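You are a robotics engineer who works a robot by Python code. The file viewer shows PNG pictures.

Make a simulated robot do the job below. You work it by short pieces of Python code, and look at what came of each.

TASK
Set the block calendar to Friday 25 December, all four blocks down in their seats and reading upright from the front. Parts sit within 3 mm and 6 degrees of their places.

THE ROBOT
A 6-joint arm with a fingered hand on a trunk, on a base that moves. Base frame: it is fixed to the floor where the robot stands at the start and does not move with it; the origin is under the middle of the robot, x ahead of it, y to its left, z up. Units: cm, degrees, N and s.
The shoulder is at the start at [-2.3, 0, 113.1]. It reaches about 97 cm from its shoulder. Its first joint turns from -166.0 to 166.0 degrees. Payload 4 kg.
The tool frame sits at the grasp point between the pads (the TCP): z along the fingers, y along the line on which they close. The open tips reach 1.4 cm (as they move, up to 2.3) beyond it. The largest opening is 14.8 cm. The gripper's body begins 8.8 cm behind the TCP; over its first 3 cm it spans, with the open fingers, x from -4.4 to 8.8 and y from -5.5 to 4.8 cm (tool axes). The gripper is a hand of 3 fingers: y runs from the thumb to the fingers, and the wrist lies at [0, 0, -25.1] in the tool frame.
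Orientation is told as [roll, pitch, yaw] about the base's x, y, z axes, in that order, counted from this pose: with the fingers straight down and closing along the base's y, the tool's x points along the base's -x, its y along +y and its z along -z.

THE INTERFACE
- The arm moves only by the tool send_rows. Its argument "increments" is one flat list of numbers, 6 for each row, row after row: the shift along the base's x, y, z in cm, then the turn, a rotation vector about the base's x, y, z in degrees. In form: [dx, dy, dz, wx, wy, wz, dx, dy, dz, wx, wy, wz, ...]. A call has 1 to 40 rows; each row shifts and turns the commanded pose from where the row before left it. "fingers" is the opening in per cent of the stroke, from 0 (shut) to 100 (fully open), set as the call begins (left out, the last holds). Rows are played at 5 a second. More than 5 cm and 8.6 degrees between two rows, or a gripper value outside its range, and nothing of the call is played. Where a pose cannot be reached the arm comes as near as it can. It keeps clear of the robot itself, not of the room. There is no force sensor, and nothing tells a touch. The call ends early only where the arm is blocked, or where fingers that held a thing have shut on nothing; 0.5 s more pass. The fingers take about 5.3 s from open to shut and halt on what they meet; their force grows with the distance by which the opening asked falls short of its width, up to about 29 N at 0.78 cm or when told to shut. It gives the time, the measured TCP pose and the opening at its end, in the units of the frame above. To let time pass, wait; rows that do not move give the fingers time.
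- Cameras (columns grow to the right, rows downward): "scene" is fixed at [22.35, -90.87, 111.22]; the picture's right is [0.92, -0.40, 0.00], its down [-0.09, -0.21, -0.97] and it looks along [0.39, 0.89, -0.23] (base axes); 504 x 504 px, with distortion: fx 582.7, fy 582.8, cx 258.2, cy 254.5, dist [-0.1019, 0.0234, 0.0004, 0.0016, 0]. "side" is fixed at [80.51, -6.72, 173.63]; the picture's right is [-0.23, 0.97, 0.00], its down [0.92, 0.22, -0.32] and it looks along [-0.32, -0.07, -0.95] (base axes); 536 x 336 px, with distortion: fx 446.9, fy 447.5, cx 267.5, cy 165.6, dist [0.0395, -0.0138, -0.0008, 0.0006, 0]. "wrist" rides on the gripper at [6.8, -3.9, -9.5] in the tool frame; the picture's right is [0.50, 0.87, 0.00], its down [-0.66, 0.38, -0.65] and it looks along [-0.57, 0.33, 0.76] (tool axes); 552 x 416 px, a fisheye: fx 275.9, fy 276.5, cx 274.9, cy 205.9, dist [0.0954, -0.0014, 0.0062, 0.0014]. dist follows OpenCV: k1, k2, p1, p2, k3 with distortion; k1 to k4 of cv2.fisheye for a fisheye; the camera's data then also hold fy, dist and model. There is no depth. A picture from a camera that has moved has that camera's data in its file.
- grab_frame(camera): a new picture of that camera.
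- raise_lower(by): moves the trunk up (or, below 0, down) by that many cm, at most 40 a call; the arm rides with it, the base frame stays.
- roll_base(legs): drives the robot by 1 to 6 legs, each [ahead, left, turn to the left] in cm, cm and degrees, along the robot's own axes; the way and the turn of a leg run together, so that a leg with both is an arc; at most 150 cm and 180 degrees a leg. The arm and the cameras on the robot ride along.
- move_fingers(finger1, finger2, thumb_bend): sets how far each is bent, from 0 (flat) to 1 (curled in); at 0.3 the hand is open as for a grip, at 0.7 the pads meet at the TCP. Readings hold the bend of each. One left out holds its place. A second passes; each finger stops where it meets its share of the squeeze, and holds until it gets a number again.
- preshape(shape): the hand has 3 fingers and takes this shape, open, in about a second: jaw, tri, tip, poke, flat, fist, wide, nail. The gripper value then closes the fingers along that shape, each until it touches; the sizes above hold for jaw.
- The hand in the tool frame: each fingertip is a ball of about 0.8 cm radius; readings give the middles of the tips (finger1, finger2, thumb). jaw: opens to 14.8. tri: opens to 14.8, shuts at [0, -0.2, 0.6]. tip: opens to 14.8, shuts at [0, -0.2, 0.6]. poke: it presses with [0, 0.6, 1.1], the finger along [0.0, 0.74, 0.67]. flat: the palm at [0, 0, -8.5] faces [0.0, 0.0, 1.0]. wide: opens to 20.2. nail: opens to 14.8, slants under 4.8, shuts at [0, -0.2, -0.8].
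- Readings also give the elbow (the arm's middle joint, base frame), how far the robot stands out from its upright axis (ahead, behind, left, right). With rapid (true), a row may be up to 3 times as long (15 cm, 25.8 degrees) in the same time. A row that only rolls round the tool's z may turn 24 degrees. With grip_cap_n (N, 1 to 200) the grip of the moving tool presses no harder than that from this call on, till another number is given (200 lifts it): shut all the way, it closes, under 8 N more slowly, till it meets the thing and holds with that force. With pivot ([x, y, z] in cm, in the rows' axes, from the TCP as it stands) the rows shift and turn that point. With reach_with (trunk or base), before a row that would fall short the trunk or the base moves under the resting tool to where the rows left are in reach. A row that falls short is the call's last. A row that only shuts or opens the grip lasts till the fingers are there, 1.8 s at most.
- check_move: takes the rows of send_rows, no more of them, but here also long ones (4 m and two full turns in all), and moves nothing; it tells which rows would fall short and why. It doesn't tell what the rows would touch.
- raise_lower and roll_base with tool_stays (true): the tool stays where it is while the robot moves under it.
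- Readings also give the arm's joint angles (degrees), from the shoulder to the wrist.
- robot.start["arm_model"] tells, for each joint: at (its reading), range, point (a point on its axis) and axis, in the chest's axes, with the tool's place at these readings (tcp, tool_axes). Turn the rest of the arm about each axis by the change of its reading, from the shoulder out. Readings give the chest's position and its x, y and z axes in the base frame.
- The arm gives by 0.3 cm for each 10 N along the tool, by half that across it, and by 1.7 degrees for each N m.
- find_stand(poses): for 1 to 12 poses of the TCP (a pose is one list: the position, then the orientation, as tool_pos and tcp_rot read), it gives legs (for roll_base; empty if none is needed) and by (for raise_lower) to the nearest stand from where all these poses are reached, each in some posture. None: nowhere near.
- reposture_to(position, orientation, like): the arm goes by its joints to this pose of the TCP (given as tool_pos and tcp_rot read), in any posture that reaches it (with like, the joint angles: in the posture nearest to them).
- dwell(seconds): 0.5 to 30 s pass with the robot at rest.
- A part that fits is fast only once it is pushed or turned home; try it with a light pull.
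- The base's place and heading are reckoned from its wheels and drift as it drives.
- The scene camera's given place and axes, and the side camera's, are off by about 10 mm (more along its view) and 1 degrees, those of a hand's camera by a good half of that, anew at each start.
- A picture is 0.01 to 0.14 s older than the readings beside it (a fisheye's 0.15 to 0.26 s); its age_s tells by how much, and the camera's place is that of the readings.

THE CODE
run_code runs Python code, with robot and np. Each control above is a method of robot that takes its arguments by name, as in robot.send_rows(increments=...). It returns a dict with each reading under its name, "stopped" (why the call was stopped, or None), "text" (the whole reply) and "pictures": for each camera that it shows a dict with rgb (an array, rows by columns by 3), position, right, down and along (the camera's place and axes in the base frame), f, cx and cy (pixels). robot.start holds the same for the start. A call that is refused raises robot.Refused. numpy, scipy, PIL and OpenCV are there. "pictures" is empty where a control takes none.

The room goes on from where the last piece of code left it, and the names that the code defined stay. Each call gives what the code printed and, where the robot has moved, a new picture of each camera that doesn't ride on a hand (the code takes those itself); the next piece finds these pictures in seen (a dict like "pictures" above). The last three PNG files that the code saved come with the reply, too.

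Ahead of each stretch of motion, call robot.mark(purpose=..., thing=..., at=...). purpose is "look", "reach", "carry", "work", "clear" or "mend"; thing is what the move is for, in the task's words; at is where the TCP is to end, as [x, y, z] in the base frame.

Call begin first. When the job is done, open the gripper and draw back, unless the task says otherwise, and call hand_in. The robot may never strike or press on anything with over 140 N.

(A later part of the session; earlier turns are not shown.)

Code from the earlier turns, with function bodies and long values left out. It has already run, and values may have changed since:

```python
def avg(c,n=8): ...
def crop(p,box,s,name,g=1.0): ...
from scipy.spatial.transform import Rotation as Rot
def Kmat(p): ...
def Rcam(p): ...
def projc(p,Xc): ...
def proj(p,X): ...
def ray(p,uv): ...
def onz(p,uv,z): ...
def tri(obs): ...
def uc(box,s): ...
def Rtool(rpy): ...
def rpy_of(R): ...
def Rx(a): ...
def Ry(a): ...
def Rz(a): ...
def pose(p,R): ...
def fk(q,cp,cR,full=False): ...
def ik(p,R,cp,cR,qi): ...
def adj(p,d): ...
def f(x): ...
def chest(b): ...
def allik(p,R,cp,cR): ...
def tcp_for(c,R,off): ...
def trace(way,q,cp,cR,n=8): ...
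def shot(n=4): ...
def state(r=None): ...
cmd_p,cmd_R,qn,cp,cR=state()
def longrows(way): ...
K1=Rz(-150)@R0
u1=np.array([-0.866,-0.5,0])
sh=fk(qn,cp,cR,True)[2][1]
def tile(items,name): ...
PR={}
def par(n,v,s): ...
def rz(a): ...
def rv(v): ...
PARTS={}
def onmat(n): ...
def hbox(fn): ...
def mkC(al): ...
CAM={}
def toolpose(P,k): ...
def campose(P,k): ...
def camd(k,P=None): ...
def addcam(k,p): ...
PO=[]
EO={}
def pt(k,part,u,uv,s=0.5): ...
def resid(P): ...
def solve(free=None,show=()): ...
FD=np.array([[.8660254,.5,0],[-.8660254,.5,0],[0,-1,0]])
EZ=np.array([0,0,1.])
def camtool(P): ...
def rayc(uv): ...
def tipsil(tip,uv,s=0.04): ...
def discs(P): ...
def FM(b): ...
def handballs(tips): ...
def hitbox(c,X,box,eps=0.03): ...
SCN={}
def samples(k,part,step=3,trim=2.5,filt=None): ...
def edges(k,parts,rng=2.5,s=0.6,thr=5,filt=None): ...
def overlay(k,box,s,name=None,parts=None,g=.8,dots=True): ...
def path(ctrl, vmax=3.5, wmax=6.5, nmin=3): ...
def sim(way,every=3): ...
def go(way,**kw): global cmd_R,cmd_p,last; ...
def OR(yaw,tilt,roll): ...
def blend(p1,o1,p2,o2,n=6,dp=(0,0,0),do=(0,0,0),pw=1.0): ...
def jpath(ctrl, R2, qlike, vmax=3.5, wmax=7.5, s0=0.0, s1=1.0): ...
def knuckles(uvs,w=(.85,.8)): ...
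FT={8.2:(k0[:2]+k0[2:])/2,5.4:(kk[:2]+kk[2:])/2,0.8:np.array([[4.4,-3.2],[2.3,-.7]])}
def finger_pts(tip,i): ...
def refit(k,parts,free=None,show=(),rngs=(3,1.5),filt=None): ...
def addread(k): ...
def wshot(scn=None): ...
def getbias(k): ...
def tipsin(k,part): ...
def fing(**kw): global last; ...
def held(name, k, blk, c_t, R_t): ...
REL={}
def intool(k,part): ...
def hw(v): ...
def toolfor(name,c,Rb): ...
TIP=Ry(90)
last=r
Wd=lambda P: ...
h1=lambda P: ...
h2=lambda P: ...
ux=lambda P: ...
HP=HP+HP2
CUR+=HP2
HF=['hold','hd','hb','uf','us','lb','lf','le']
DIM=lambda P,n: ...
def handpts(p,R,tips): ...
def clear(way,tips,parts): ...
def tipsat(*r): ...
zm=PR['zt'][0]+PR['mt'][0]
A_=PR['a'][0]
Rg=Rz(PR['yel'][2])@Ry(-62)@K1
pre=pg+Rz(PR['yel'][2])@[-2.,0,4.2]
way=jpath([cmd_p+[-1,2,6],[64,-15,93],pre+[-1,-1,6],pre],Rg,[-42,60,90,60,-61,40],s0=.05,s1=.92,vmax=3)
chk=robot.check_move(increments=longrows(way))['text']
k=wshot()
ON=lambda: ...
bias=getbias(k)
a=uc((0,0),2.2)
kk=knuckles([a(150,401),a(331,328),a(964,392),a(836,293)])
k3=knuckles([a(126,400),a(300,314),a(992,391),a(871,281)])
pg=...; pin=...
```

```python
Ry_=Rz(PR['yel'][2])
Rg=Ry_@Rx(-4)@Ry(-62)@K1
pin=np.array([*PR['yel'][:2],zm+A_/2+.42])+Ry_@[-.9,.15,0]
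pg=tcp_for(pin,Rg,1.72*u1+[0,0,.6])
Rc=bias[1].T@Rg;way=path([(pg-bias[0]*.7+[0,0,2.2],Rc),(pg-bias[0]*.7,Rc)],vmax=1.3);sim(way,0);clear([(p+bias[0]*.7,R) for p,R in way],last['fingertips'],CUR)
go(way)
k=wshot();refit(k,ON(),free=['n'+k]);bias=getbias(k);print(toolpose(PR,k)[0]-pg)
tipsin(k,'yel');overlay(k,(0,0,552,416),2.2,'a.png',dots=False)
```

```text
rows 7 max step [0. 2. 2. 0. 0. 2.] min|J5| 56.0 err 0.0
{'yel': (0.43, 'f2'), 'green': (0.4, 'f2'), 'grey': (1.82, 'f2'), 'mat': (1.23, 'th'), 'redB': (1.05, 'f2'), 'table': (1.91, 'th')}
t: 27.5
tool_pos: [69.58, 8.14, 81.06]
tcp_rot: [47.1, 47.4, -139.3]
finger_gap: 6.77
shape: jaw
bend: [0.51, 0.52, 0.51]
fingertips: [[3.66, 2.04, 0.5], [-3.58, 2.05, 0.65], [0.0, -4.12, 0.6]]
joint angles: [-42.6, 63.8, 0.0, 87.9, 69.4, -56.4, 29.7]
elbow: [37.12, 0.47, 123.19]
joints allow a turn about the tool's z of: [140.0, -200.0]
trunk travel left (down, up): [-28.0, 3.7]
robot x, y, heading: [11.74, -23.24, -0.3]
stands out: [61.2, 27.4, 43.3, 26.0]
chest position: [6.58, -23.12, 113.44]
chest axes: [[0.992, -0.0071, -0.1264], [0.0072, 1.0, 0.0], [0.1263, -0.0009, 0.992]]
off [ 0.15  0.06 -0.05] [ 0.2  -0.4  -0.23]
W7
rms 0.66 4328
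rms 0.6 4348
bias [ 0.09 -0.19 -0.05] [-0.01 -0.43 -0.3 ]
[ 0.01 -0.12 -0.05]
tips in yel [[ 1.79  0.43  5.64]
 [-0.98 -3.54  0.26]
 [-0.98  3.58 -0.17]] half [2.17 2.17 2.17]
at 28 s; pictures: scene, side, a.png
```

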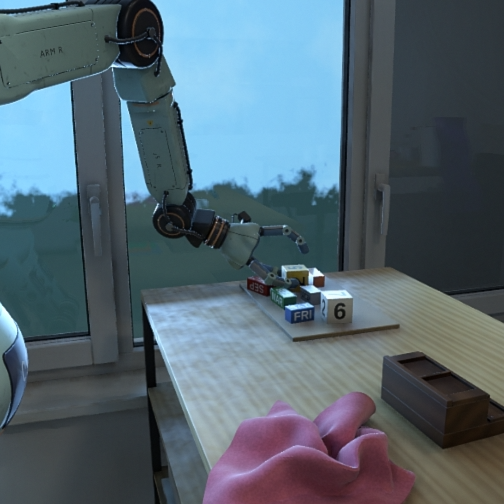

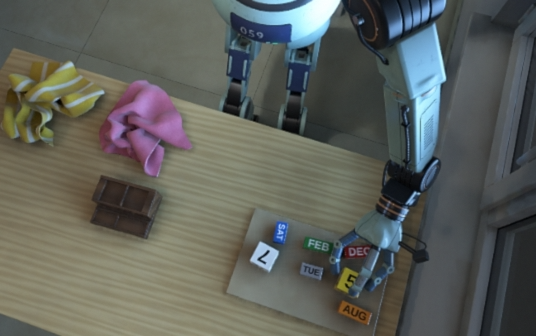

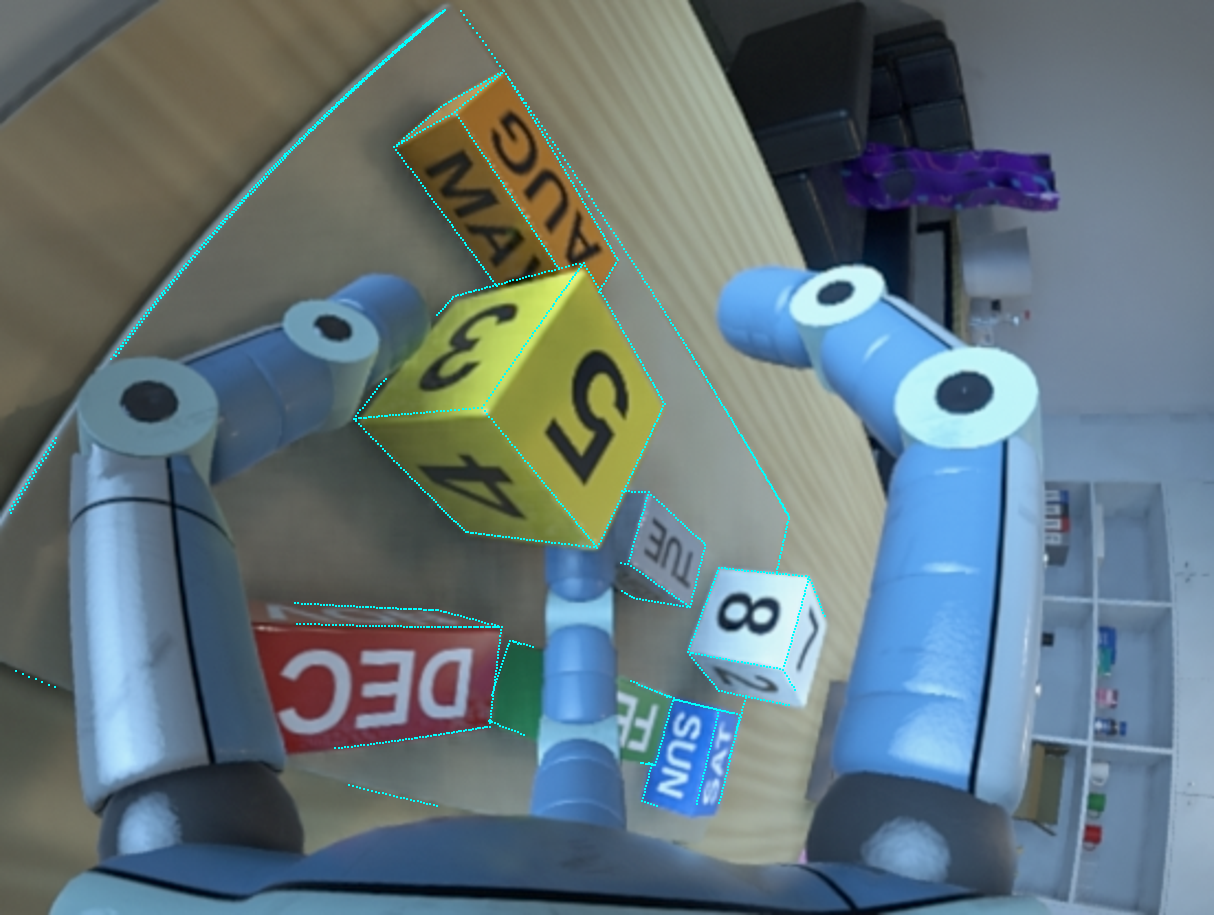

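```python
go([(cmd_p,cmd_R)]*3,fingers=0,grip_cap_n=12)
k=wshot();refit(k,[n for n in ON() if n!='yel'],free=['n'+k])
held('yel8',k,'yel',*intool('W7','yel'));overlay(k,(0,0,552,416),2.2,'a.png',dots=False)
```

```text
t: 30.5
tool_pos: [69.62, 8.06, 81.18]
tcp_rot: [47.2, 47.6, -139.2]
finger_gap: 3.82
shape: jaw
bend: [0.69, 0.58, 0.57]
fingertips: [[0.77, 0.5, 0.52], [-2.57, 1.66, 0.52], [-0.03, -3.13, 0.57]]
joint angles: [-42.6, 63.8, 0.0, 87.9, 69.2, -56.5, 29.9]
elbow: [37.12, 0.47, 123.19]
joints allow a turn about the tool's z of: [140.0, -200.0]
trunk travel left (down, up): [-28.0, 3.7]
robot x, y, heading: [11.74, -23.24, -0.3]
stands out: [59.5, 27.4, 43.3, 26.0]
chest position: [6.56, -23.13, 113.44]
chest axes: [[0.992, -0.0071, -0.1262], [0.0072, 1.0, 0.0001], [0.1262, -0.0011, 0.992]]
off [ 0.19 -0.02  0.07] [ 0.28 -0.59 -0.21]
W8
rms 0.63 4652
rms 0.6 4646
at 31 s; pictures: scene, side, a.png
```

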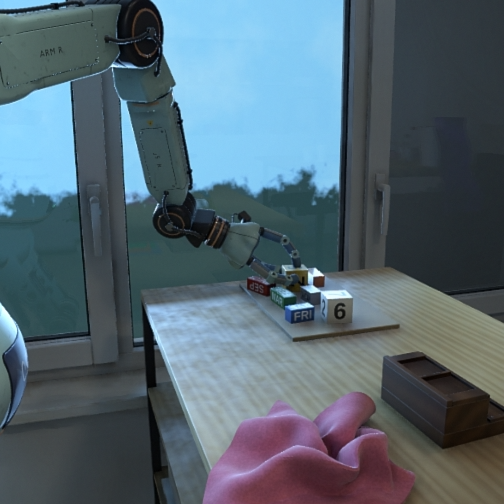

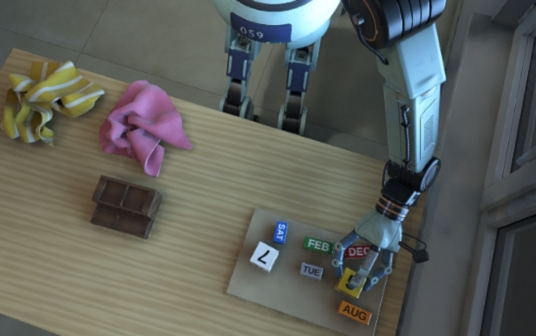

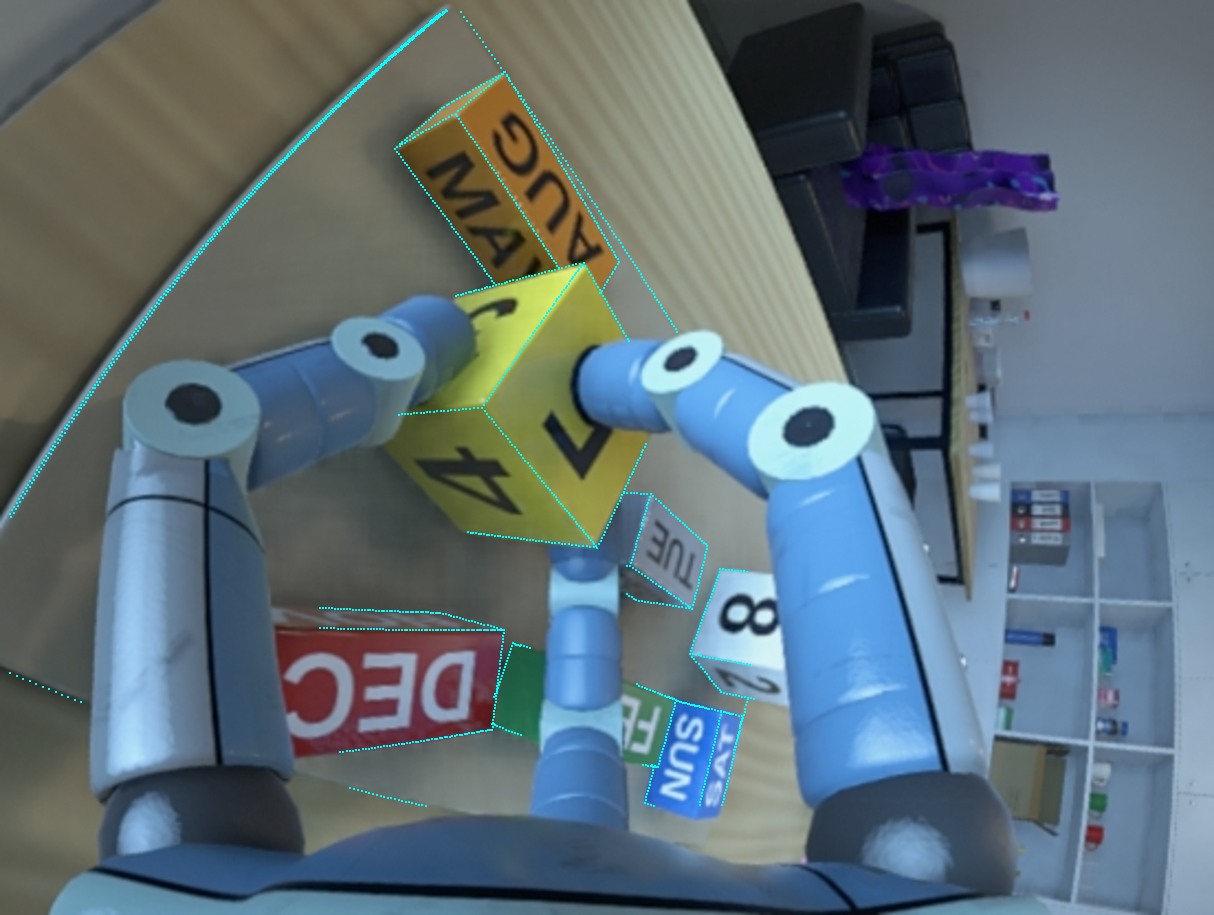

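```python
refit(k,['yel8'],free=['yel8'],show=['yel8']);tipsin(k,'yel8')
a=uc((0,0),2.2);kk=knuckles([a(193,404),a(380,345),a(808,427),a(680,359)]);print(kk);FT[3.1]=kk[:2]+[[-.05,0],[.3,.15]];FT[0.8]=kk[2:]
CUR.remove('yel')
seatY=lambda:hw([(PR['hb'][0]+ux(PR))/2,(PR['us'][0]+PR['us'][2])/2,h2(PR)+A_/2])
pf,Rf=toolfor('yel8',seatY(),rz(PR['hold'][2])@TIP);print(pf,np.linalg.norm(pf-25.1*Rf[:,2]-sh))
robot.mark(purpose='carry',thing='day block with the 5',at=[float(v) for v in pf])
go(path([(cmd_p+[-.2,0,3],cmd_R)],vmax=1.2))
k=wshot();refit(k,ON(),free=['n'+k]);held('yel9',k,'yel',*REL['yel8'](PR));refit(k,['yel9'],free=['yel9'],show=['yel9']);tipsin(k,'yel9')
overlay(k,(0,0,552,416),2.2,'a.png',dots=False)
```

```text
rms 0.6 4728
rms 0.6 4726
yel8 [-0.04  0.02  0.04 -0.84 -0.51  1.23] +- [0.01 0.01 0.02 0.19 0.18 0.19]
tips in yel8 [[ 0.27  0.22  2.78]
 [-0.74 -2.62  0.94]
 [-0.89  2.76  0.33]] half [2.17 2.17 2.17]
[[ 5.84 -4.31]
 [ 4.05 -1.44]
 [ 4.22 -3.91]
 [ 2.68 -0.93]]
[ 65.68 -39.61  83.84] 70.02727607097877
t: 32.0
tool_pos: [69.42, 8.09, 83.89]
tcp_rot: [47.3, 46.9, -139.0]
finger_gap: 3.78
shape: jaw
bend: [0.73, 0.58, 0.57]
fingertips: [[0.18, 0.17, 0.22], [-2.51, 1.6, 0.5], [-0.03, -3.13, 0.57]]
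joint angles: [-43.0, 59.8, 0.0, 90.6, 70.9, -56.0, 27.5]
elbow: [36.36, 0.04, 125.34]
joints allow a turn about the tool's z of: [140.0, -200.0]
trunk travel left (down, up): [-28.0, 3.7]
robot x, y, heading: [11.74, -23.24, -0.3]
stands out: [58.9, 27.4, 43.4, 26.0]
chest position: [6.58, -23.11, 113.44]
chest axes: [[0.992, -0.0071, -0.1264], [0.0072, 1.0, 0.0], [0.1264, -0.0009, 0.992]]
off [ 0.19  0.01 -0.22] [-0.23 -0.11 -0.08]
W9
rms 0.66 4995
rms 0.61 4977
rms 0.62 5026
rms 0.61 5026
yel9 [ 0.06 -0.01 -0.18  0.05 -1.22 -2.9 ] +- [0.02 0.01 0.02 0.33 0.33 0.34]
tips in yel9 [[-0.21  0.01  2.2 ]
 [-0.66 -2.61  0.7 ]
 [-0.72  2.71  0.34]] half [2.17 2.17 2.17]
at 32 s; pictures: scene, side, a.png
```

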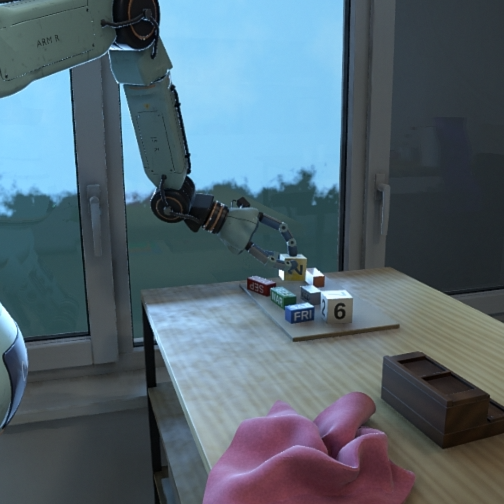

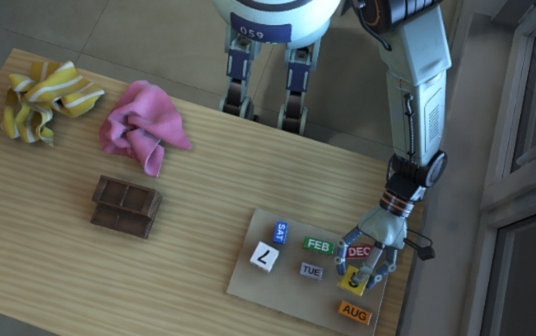

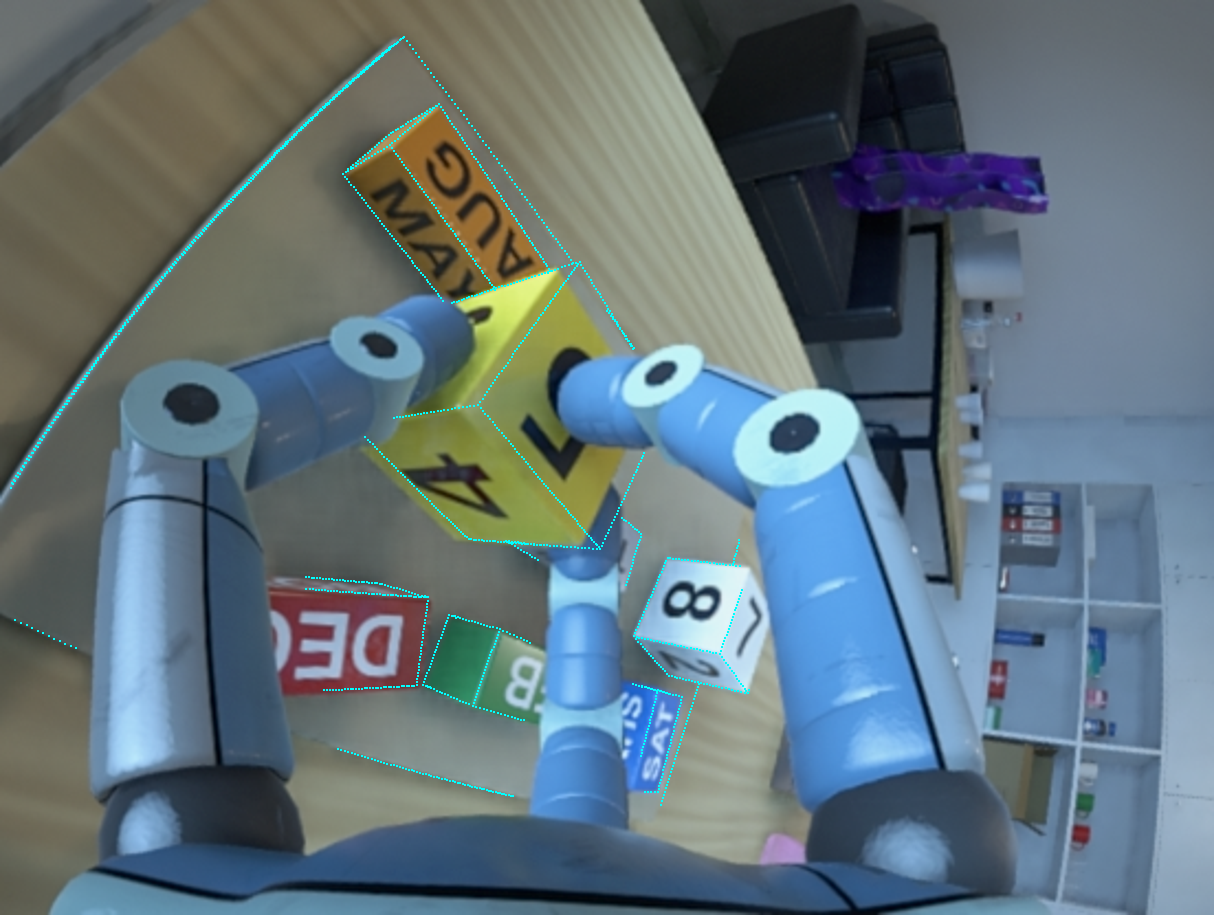

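```python
def seedfit(k,name,pts,a=uc((0,0),2.2)):
    n0=len(PO);EO.pop((k,name),None)
    for u,xy in pts: pt(k,name,u,a(*xy),4)
    solve([name]);del PO[n0:];refit(k,[name],free=[name],show=[name],rngs=(3,2,1.5));tipsin(k,name)
    c,Rb,h=PARTS[name](PR);print(c,Rot.from_matrix(Rb).as_euler('xyz',degrees=True))
seedfit(k,'yel9',[((1,1,1),(556,268)),((-1,1,1),(463,398)),((-1,-1,1),(582,549)),((-1,-1,-1),(455,539))])
overlay(k,(150,100,330,280),5.5,'a.png')
```

```text
rms 0.61 4985
rms 0.61 5067
rms 0.61 5069
rms 0.61 5069
yel9 [-0.39 -0.29  0.07  1.09 -1.84 -2.71] +- [0.01 0.01 0.02 0.17 0.16 0.18]
tips in yel9 [[-0.25  0.04  2.78]
 [-0.69 -2.6   1.29]
 [-0.71  2.73  0.89]] half [2.17 2.17 2.17]
[69.69  7.59 81.17] [ -2.06   2.6  -13.05]
at 32 s; pictures: a.png
```

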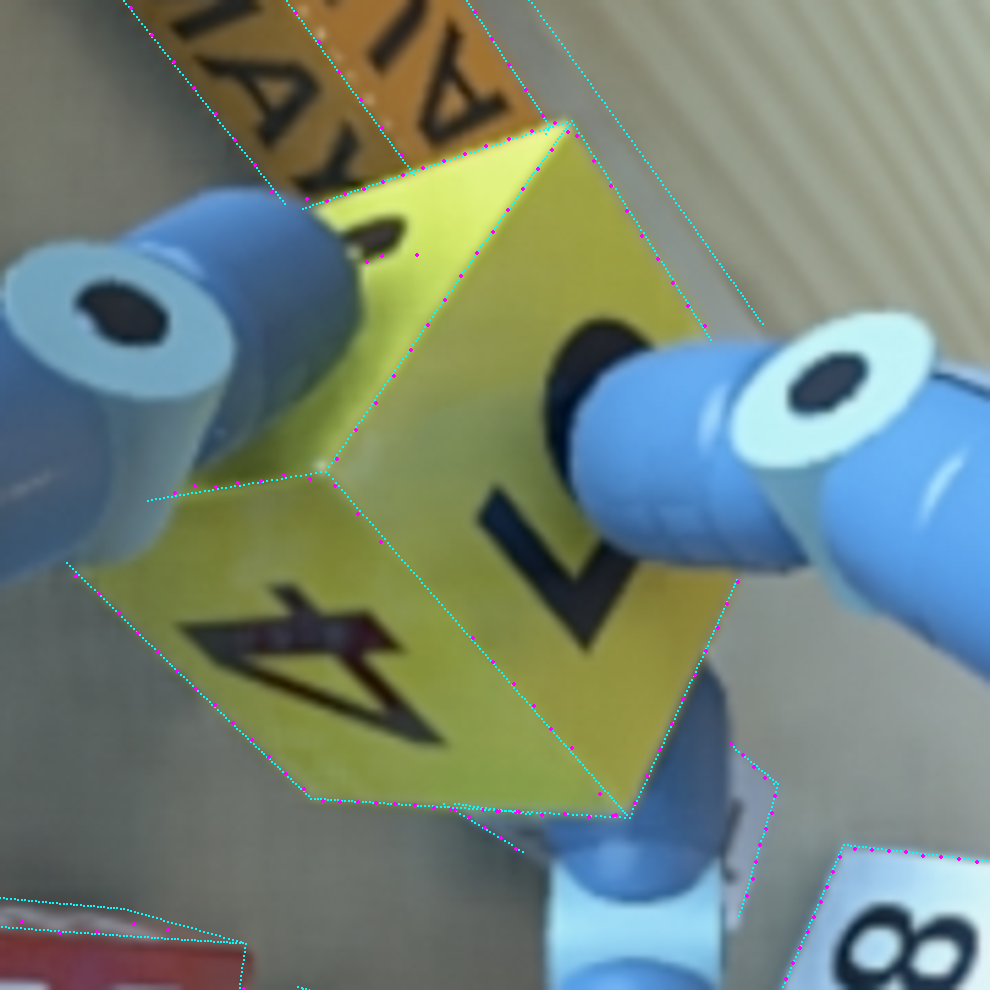

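```python
last=robot.dwell(seconds=1.0);print({k_:last[k_] for k_ in['t','tool_pos','finger_gap','bend','fingertips']})
k=wshot();refit(k,ON(),free=['n'+k]);held('yel10',k,'yel',*REL['yel9'](PR));refit(k,['yel10'],free=['yel10'],show=['yel10']);tipsin(k,'yel10')
overlay(k,(150,100,330,280),5.5,'a.png')
```

```text
{'t': 33.0, 'tool_pos': [69.44, 8.09, 83.89], 'finger_gap': 3.81, 'bend': [0.73, 0.58, 0.56], 'fingertips': [[0.18, 0.12, 0.08], [-2.58, 1.51, 0.53], [0.08, -3.21, 0.5]]}
W10
rms 0.67 5332
rms 0.62 5338
rms 0.62 5425
rms 0.62 5430
yel10 [-0.1  -0.13 -0.02  1.45 -2.03  0.88] +- [0.01 0.01 0.02 0.17 0.16 0.18]
tips in yel10 [[-0.43  0.07  2.93]
 [-0.67 -2.6   1.32]
 [-0.73  2.81  1.01]] half [2.17 2.17 2.17]
at 33 s; pictures: scene, side, a.png
```

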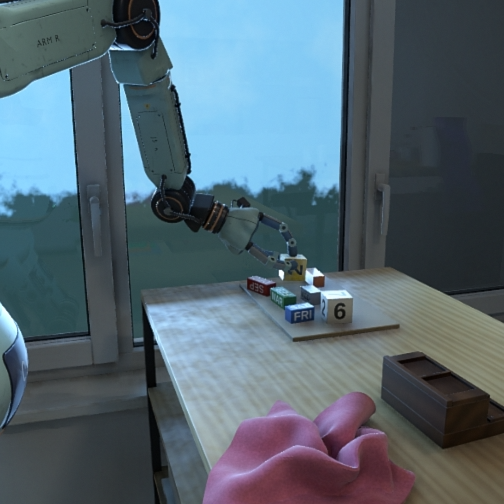

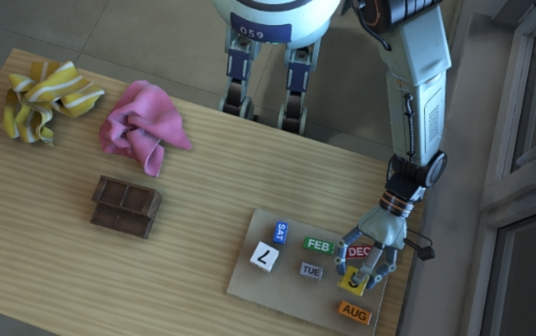

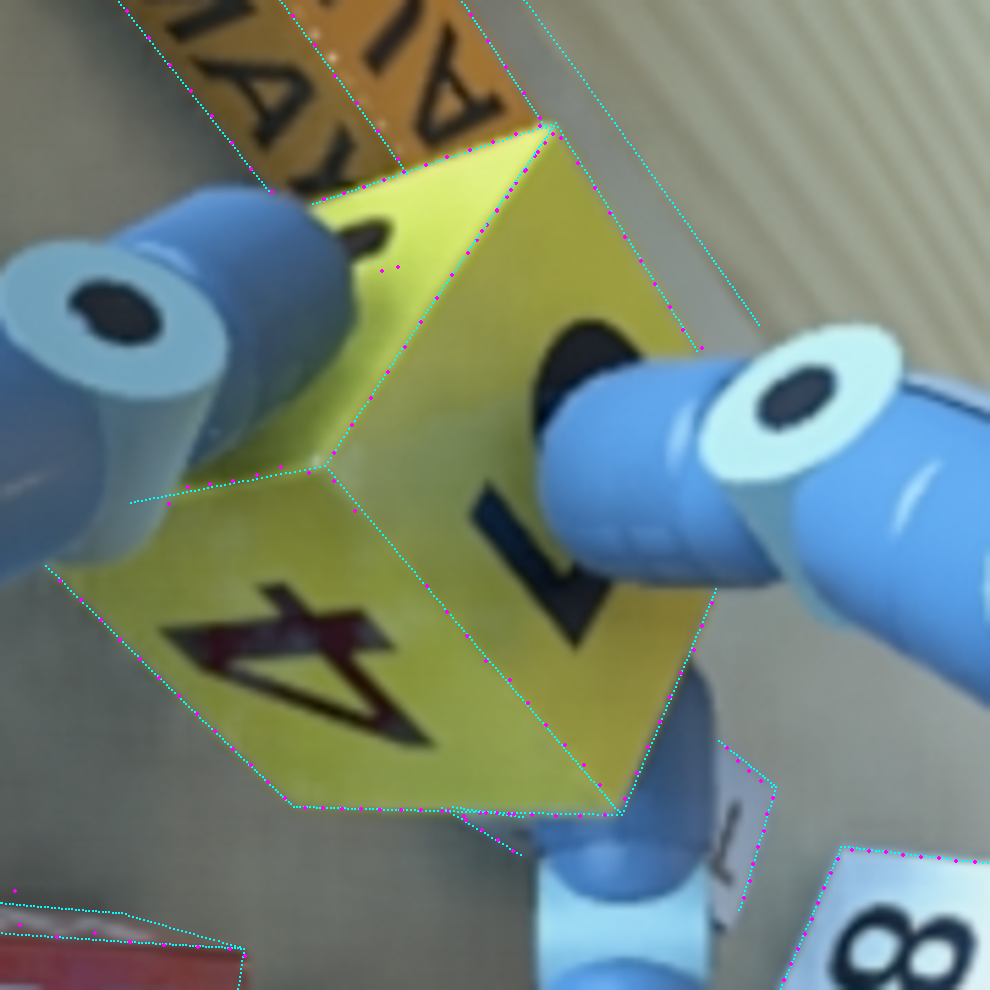

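```python
def track(prev,blk,ref=None):
    k=wshot();refit(k,ref or ON(),free=['n'+k]);n=blk+k[1:];held(n,k,blk,*REL[prev](PR));refit(k,[n],free=[n],show=[n],rngs=(4,2.5,1.5));tipsin(k,n)
    c,Rb,h=PARTS[n](PR);print(c,Rot.from_matrix(Rb).as_euler('xyz',degrees=True));return k,n
last=robot.dwell(seconds=2.0);print({k_:last[k_] for k_ in['t','tool_pos','finger_gap','bend','fingertips']})
k,n=track('yel10','yel');overlay(k,(150,100,330,280),5.5,'a.png')
```

```text
{'t': 35.0, 'tool_pos': [69.44, 8.09, 83.89], 'finger_gap': 3.81, 'bend': [0.73, 0.58, 0.56], 'fingertips': [[0.22, 0.07, 0.19], [-2.66, 1.6, 0.45], [-0.02, -3.27, 0.61]]}
W11
rms 0.67 5695
rms 0.63 5698
rms 0.63 5790
rms 0.63 5790
rms 0.63 5789
yel11 [-0.01 -0.03  0.01 -0.25 -0.34  0.74] +- [0.01 0.01 0.02 0.17 0.16 0.18]
tips in yel11 [[-0.34  0.13  2.92]
 [-0.73 -2.73  1.39]
 [-0.71  2.78  0.86]] half [2.17 2.17 2.17]
[69.67  7.7  81.03] [ -0.79   5.18 -14.08]
at 35 s; pictures: scene, side, a.png
```

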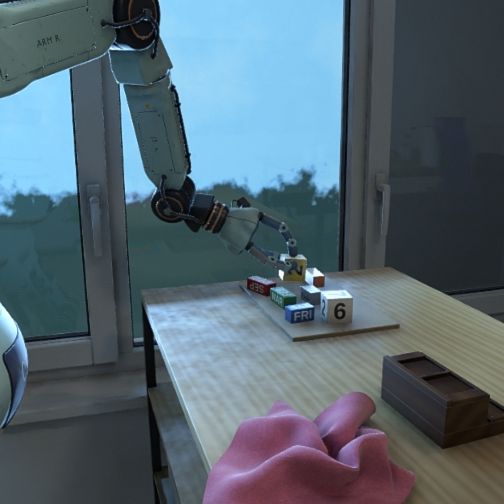

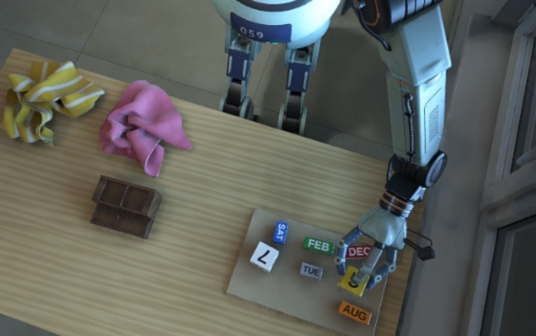

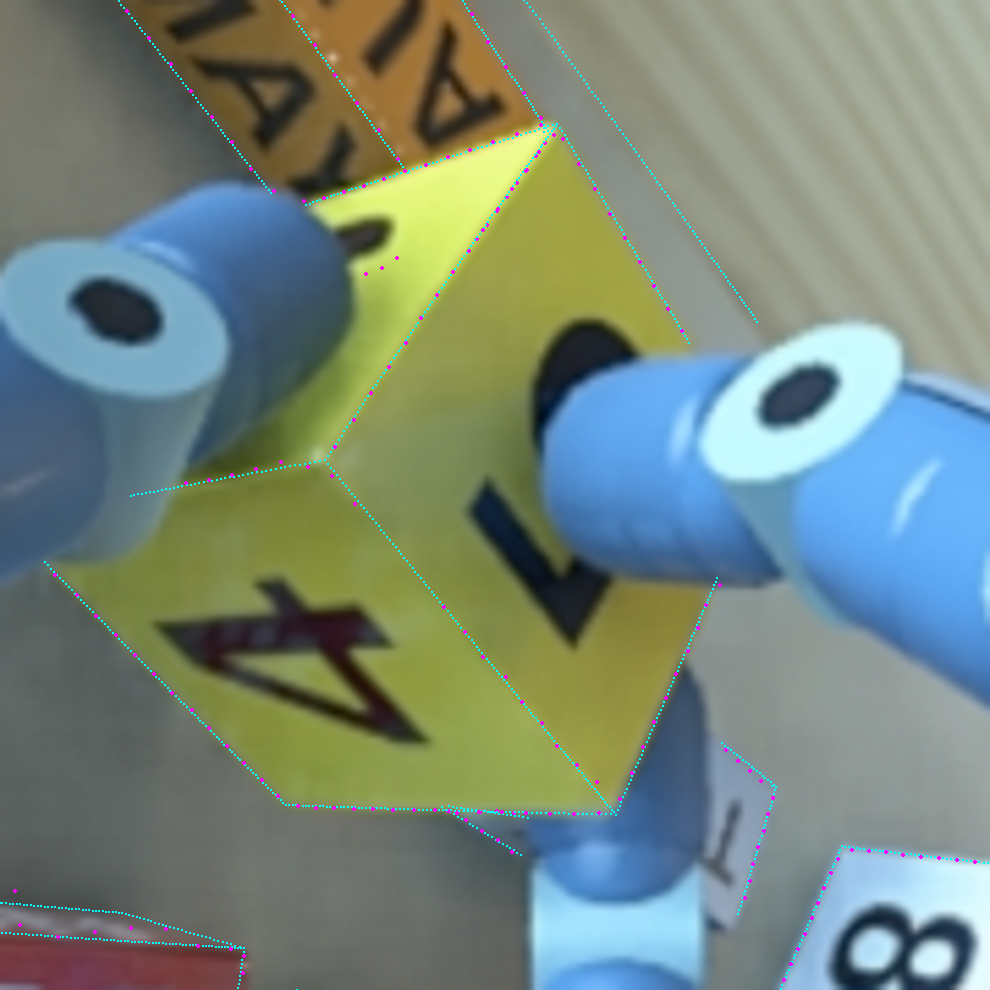

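```python
def blockclear(way,name,parts):
    c_t,R_t=REL[name](PR);h0=PARTS[name](PR)[2];g=np.linspace(-1,1,7)
    U=np.array([(x,y,z) for x in g for y in g for z in g if max(abs(x),abs(y),abs(z))==1])*h0;out={}
    for p,R in way:
        X=(U@R_t.T+c_t)@R.T+p
        for n in parts:
            c,Rb,h=PARTS[n](PR);q=np.abs((X-c)@Rb)-h;d=(np.linalg.norm(np.maximum(q,0),axis=1)+np.minimum(q.max(1),0)).min();out[n]=min(out.get(n,9),round(float(d),2))
    print('block',{n:v for n,v in out.items() if v<3})
ph,Rh=toolfor(n,seatY()+[0,0,2],rz(PR['hold'][2])@TIP);print(ph,np.linalg.norm(ph-25.1*Rh[:,2]-sh))
way=jpath([cmd_p+[-.5,-.5,5.5],[63,-14,90],ph+[0,1,4.5],ph],Rh,[14,65,50,0,78,48],s0=.05,s1=.93,vmax=2.3,wmax=5.5);sim(way,0);clear(way,last['fingertips'],CUR);blockclear(way,n,CUR)
chk=robot.check_move(increments=longrows(way))['text'];assert chk.startswith('every'),chk
go(way)
def trackH(prev,blk,extra=[]):
    k=wshot();n=blk+k[1:];held(n,k,blk,*REL[prev](PR))
    refit(k,[n],free=[n],show=[n],rngs=(5,3,1.5))
    for g in(3,1.5): edges(k,HP,rng=g,thr=1.5,s=.9);edges(k,extra,rng=g);solve(['n'+k,n])
    tipsin(k,n);inhold(n);return k,n
def inhold(n,T=None):
    c,Rb,h=PARTS[n](PR);Hr=rz(PR['hold'][2]);Rl=Hr.T@Rb;T=np.round(Rl)
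    print(n,'in holder',Hr.T@(c-hw([0,0,0])),Rot.from_matrix(Rl@T.T).as_euler('xyz',degrees=True))
k,n=trackH(n,'yel');bias=getbias(k);overlay(k,(0,0,552,416),2.2,'a.png',dots=False,g=.6)
```

```text
[ 66.25 -39.77  85.83] 68.56937721037106
rows 26 max step [4. 5. 8. 4. 7. 1.] min|J5| 3.0 err 0.0
{}
block {'orange': 2.26, 'mat': 2.82, 'hriser': 2.0, 'hback': 1.35, 'ufront': 1.69, 'uR': 1.48, 'uM': 1.48, 'redB': 1.65}
t: 40.5
tool_pos: [66.37, -39.71, 85.81]
tcp_rot: [-12.2, -18.7, -147.1]
finger_gap: 3.75
shape: jaw
bend: [0.73, 0.58, 0.57]
fingertips: [[0.22, 0.07, 0.19], [-2.61, 1.46, 0.46], [0.01, -3.09, 0.63]]
joint angles: [13.8, 62.5, 0.0, 49.9, -3.4, 82.2, 45.7]
elbow: [45.0, -31.81, 122.77]
joints allow a turn about the tool's z of: [120.0, -210.0]
trunk travel left (down, up): [-28.0, 3.7]
robot x, y, heading: [11.74, -23.24, -0.3]
stands out: [69.9, 27.4, 35.8, 26.0]
chest position: [6.59, -23.12, 113.44]
chest axes: [[0.9919, -0.0071, -0.1265], [0.0072, 1.0, 0.0], [0.1265, -0.0009, 0.992]]
off [ 0.12  0.06 -0.02] [ 0.04 -0.43  0.08]
W12
rms 0.63 5889
rms 0.63 5890
rms 0.63 5886
yel12 [ 0.06  0.07  0.02 -0.44  1.22 -0.58] +- [0.01 0.01 0.02 0.16 0.15 0.18]
rms 0.68 6277
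rms 0.64 6193
tips in yel12 [[-0.32  0.14  2.85]
 [-0.77 -2.56  1.27]
 [-0.65  2.68  0.93]] half [2.17 2.17 2.17]
yel12 in holder [2.91 2.26 9.1 ] [ 0.6  -1.59  0.72]
bias [-0.1  -0.18 -0.02] [ 0.08 -0.34  0.3 ]
at 41 s; pictures: scene, side, a.png
```

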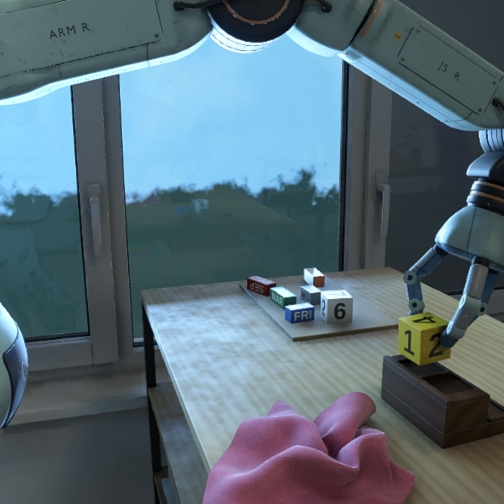

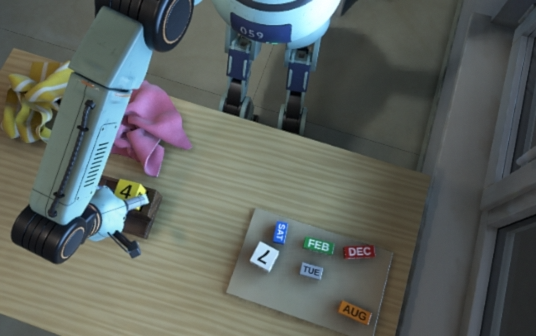

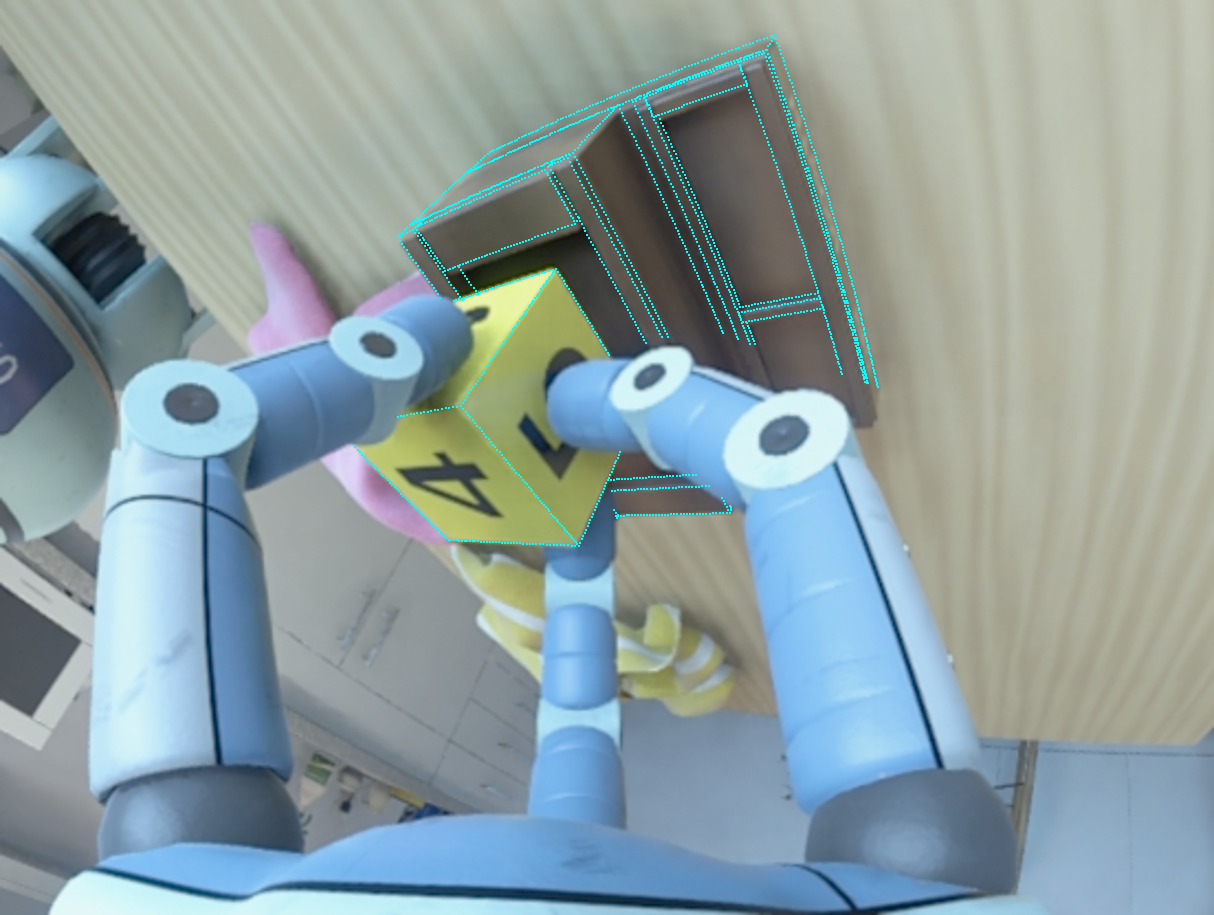

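```python
addcam('S12',avg('scene'));addcam('D12',avg('side'));SCN['S12']=SCN['D12']=CUR+['yel12']
crop(CAM['W12'],(170,5,410,200),5,'a.png',.45)
overlay('S12',(375,305,504,455),7,'b.png',g=.55,dots=False)
crop(CAM['W12'],(260,190,350,250),8,'c.png',.45)
```

```text
at 41 s; pictures: a.png, b.png, c.png
```

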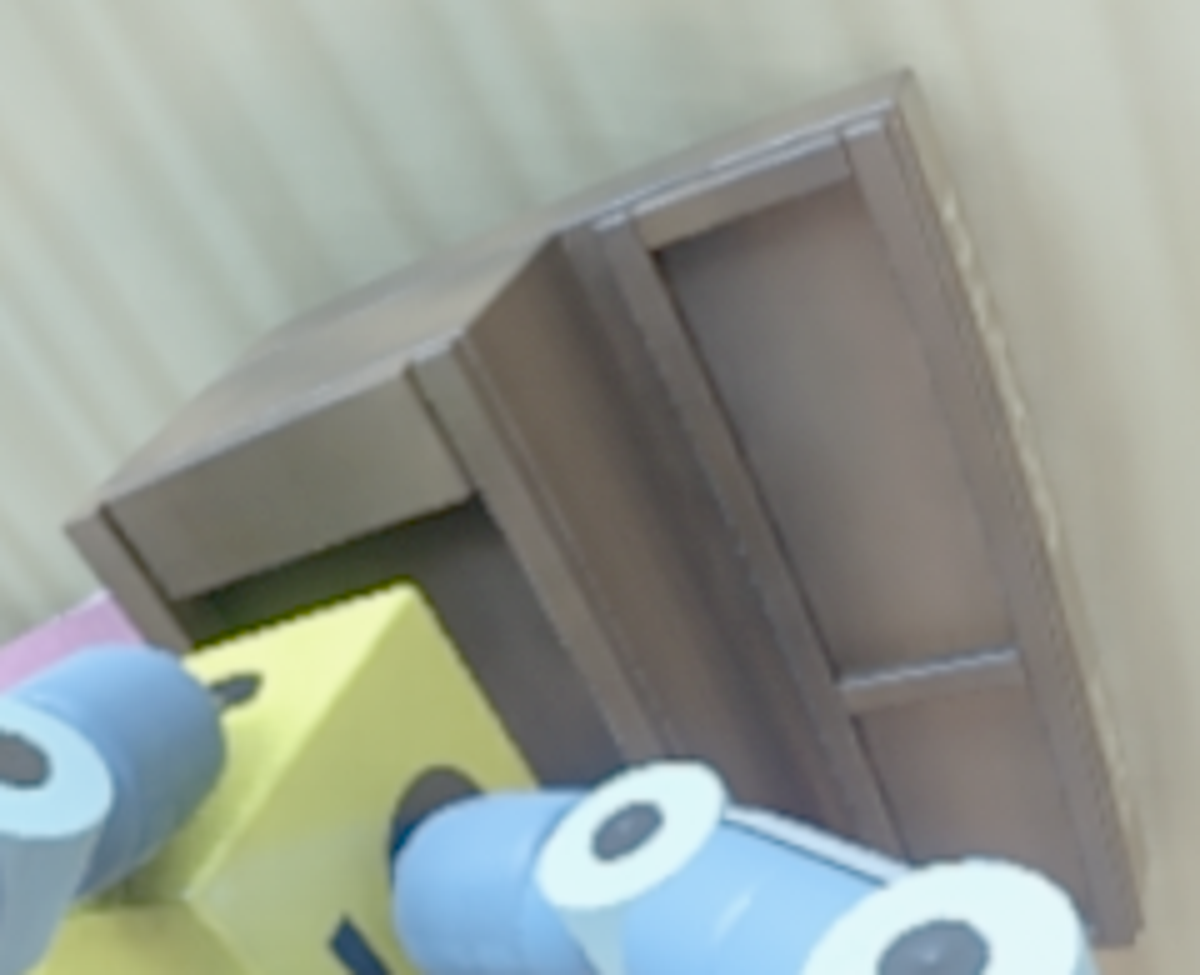

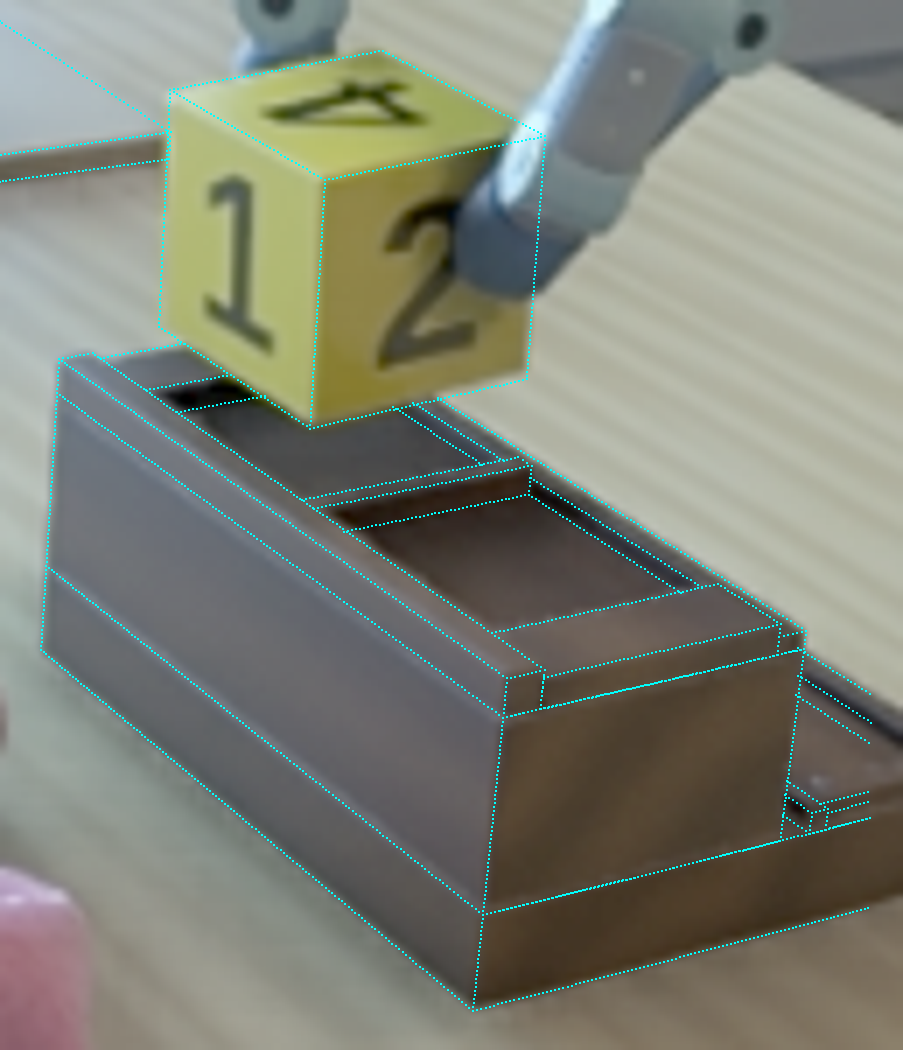

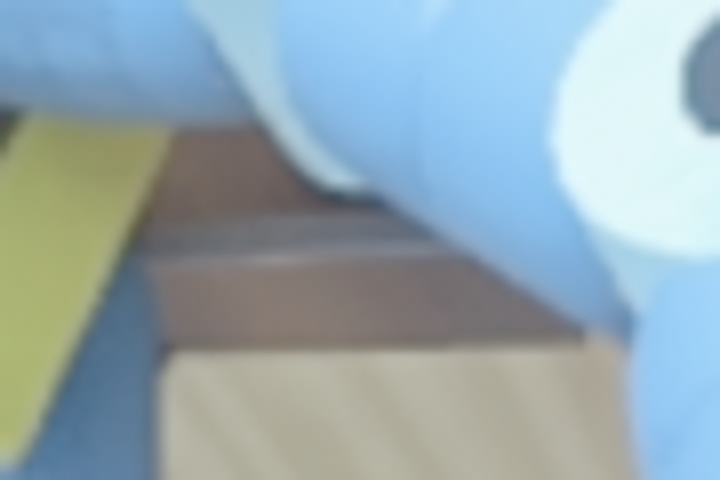

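```python
k='W12';a=uc((170,5),5)
for key in [x for x in EO if x[0]==k and x[1] in HP]: EO.pop(key)
for part,u,xy in [('hbase',(1,1,-1),(909,66)),('hbase',(1,1,1),(896,99)),('lfront',(1,1,1),(884,117)),('lfront',(-1,1,1),(839,131)),('lR',(1,-1,1),(853,177)),('lR',(-1,-1,1),(651,251)),('lR',(-1,1,1),(632,217)),('lback',(-1,1,1),(594,227)),('hriser',(1,1,-1),(559,233)),
 ('ufront',(1,1,1),(454,343)),('uR',(1,1,1),(403,368)),('uR',(1,-1,1),(473,492)),('uR',(-1,-1,1),(176,600)),('uR',(-1,1,1),(108,505)),('hback',(-1,1,1),(63,527)),('hback',(1,1,1),(99,509)),('lM',(-1,1,1),(838,686)),('lM',(1,1,1),(1017,655)),('lM',(-1,-1,1),(851,714)),('lM',(1,-1,1),(1026,684)),('lfront',(1,-1,1),(1133,944))]: pt(k,part,u,a(*xy),.5)
for kk_ in['S12','D12']: edges(kk_,['yel12'],rng=1.25,filt=(lambda p,u:u[0]!=1))
FR=HF+['le2','nW12','nW5','yel12','S','D','zt','mt','he','a']
solve(FR);edges(k,HP,rng=1,thr=1.5,s=.9);solve(FR,show=FR);inhold('yel12')
print('seat',(PR['hb'][0]+ux(PR))/2,(PR['us'][0]+PR['us'][2])/2,h2(PR)+A_/2,'size',ux(PR)-PR['hb'][0],PR['us'][0]-PR['us'][2])
overlay(k,(170,5,410,250),4.5,'a.png',g=.45,dots=False)
```

```text
rms 0.64 6070
rms 0.63 6428
hold [ 60.43 -42.05  -2.71] +- [0.02 0.03 0.08]
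hd [ 9.92 12.47  1.68  5.73  5.02] +- [0.02 0.02 0.03 0.02 0.03]
hb [0.74 0.64] +- [0.02 0.02]
uf [0.47 0.29] +- [0.02 0.02]
us [4.77 0.53 0.17] +- [0.01 0.02 0.01]
lb [6.31 6.7  0.37] +- [0.03 0.02 0.04]
lf [9.25 9.89 0.34] +- [0.02 0.02 0.03]
le [ 5.98  0.29 -1.2  -0.83] +- [0.03 0.02 0.02 0.02]
le2 [5.67] +- [0.01]
nW12 [-0.04  0.19  0.02  0.   -0.02 -0.05] +- [0.02 0.02 0.03 0.07 0.09 0.07]
nW5 [ 0.09  0.03 -0.14  0.1  -0.01 -0.07] +- [0.03 0.02 0.03 0.08 0.09 0.07]
yel12 [ 0.06  0.08  0.01 -0.61  1.27 -0.73] +- [0.01 0.01 0.02 0.15 0.15 0.16]
S [-1.5   0.17 -0.   -0.75  0.41  0.83] +- [0.12 0.07 0.11 0.05 0.07 0.06]
D [-0.82  0.17 -0.66 -0.25 -0.62 -0.3 ] +- [0.27 0.21 0.07 0.12 0.16 0.04]
zt [76.03] +- [0.03]
mt [0.7] +- [0.04]
he [ 0.53  0.5  -0.18 -0.13 -0.43 -0.56] +- [0.   0.   0.   0.01 0.01 0.01]
a [4.34] +- [0.]
yel12 in holder [2.96 2.42 9.14] [ 0.39 -1.68  0.77]
seat 2.9963922007039585 2.4704475943199276 7.195447269294599 size 4.516810367469283 4.601160291738784
at 41 s; pictures: a.png
```

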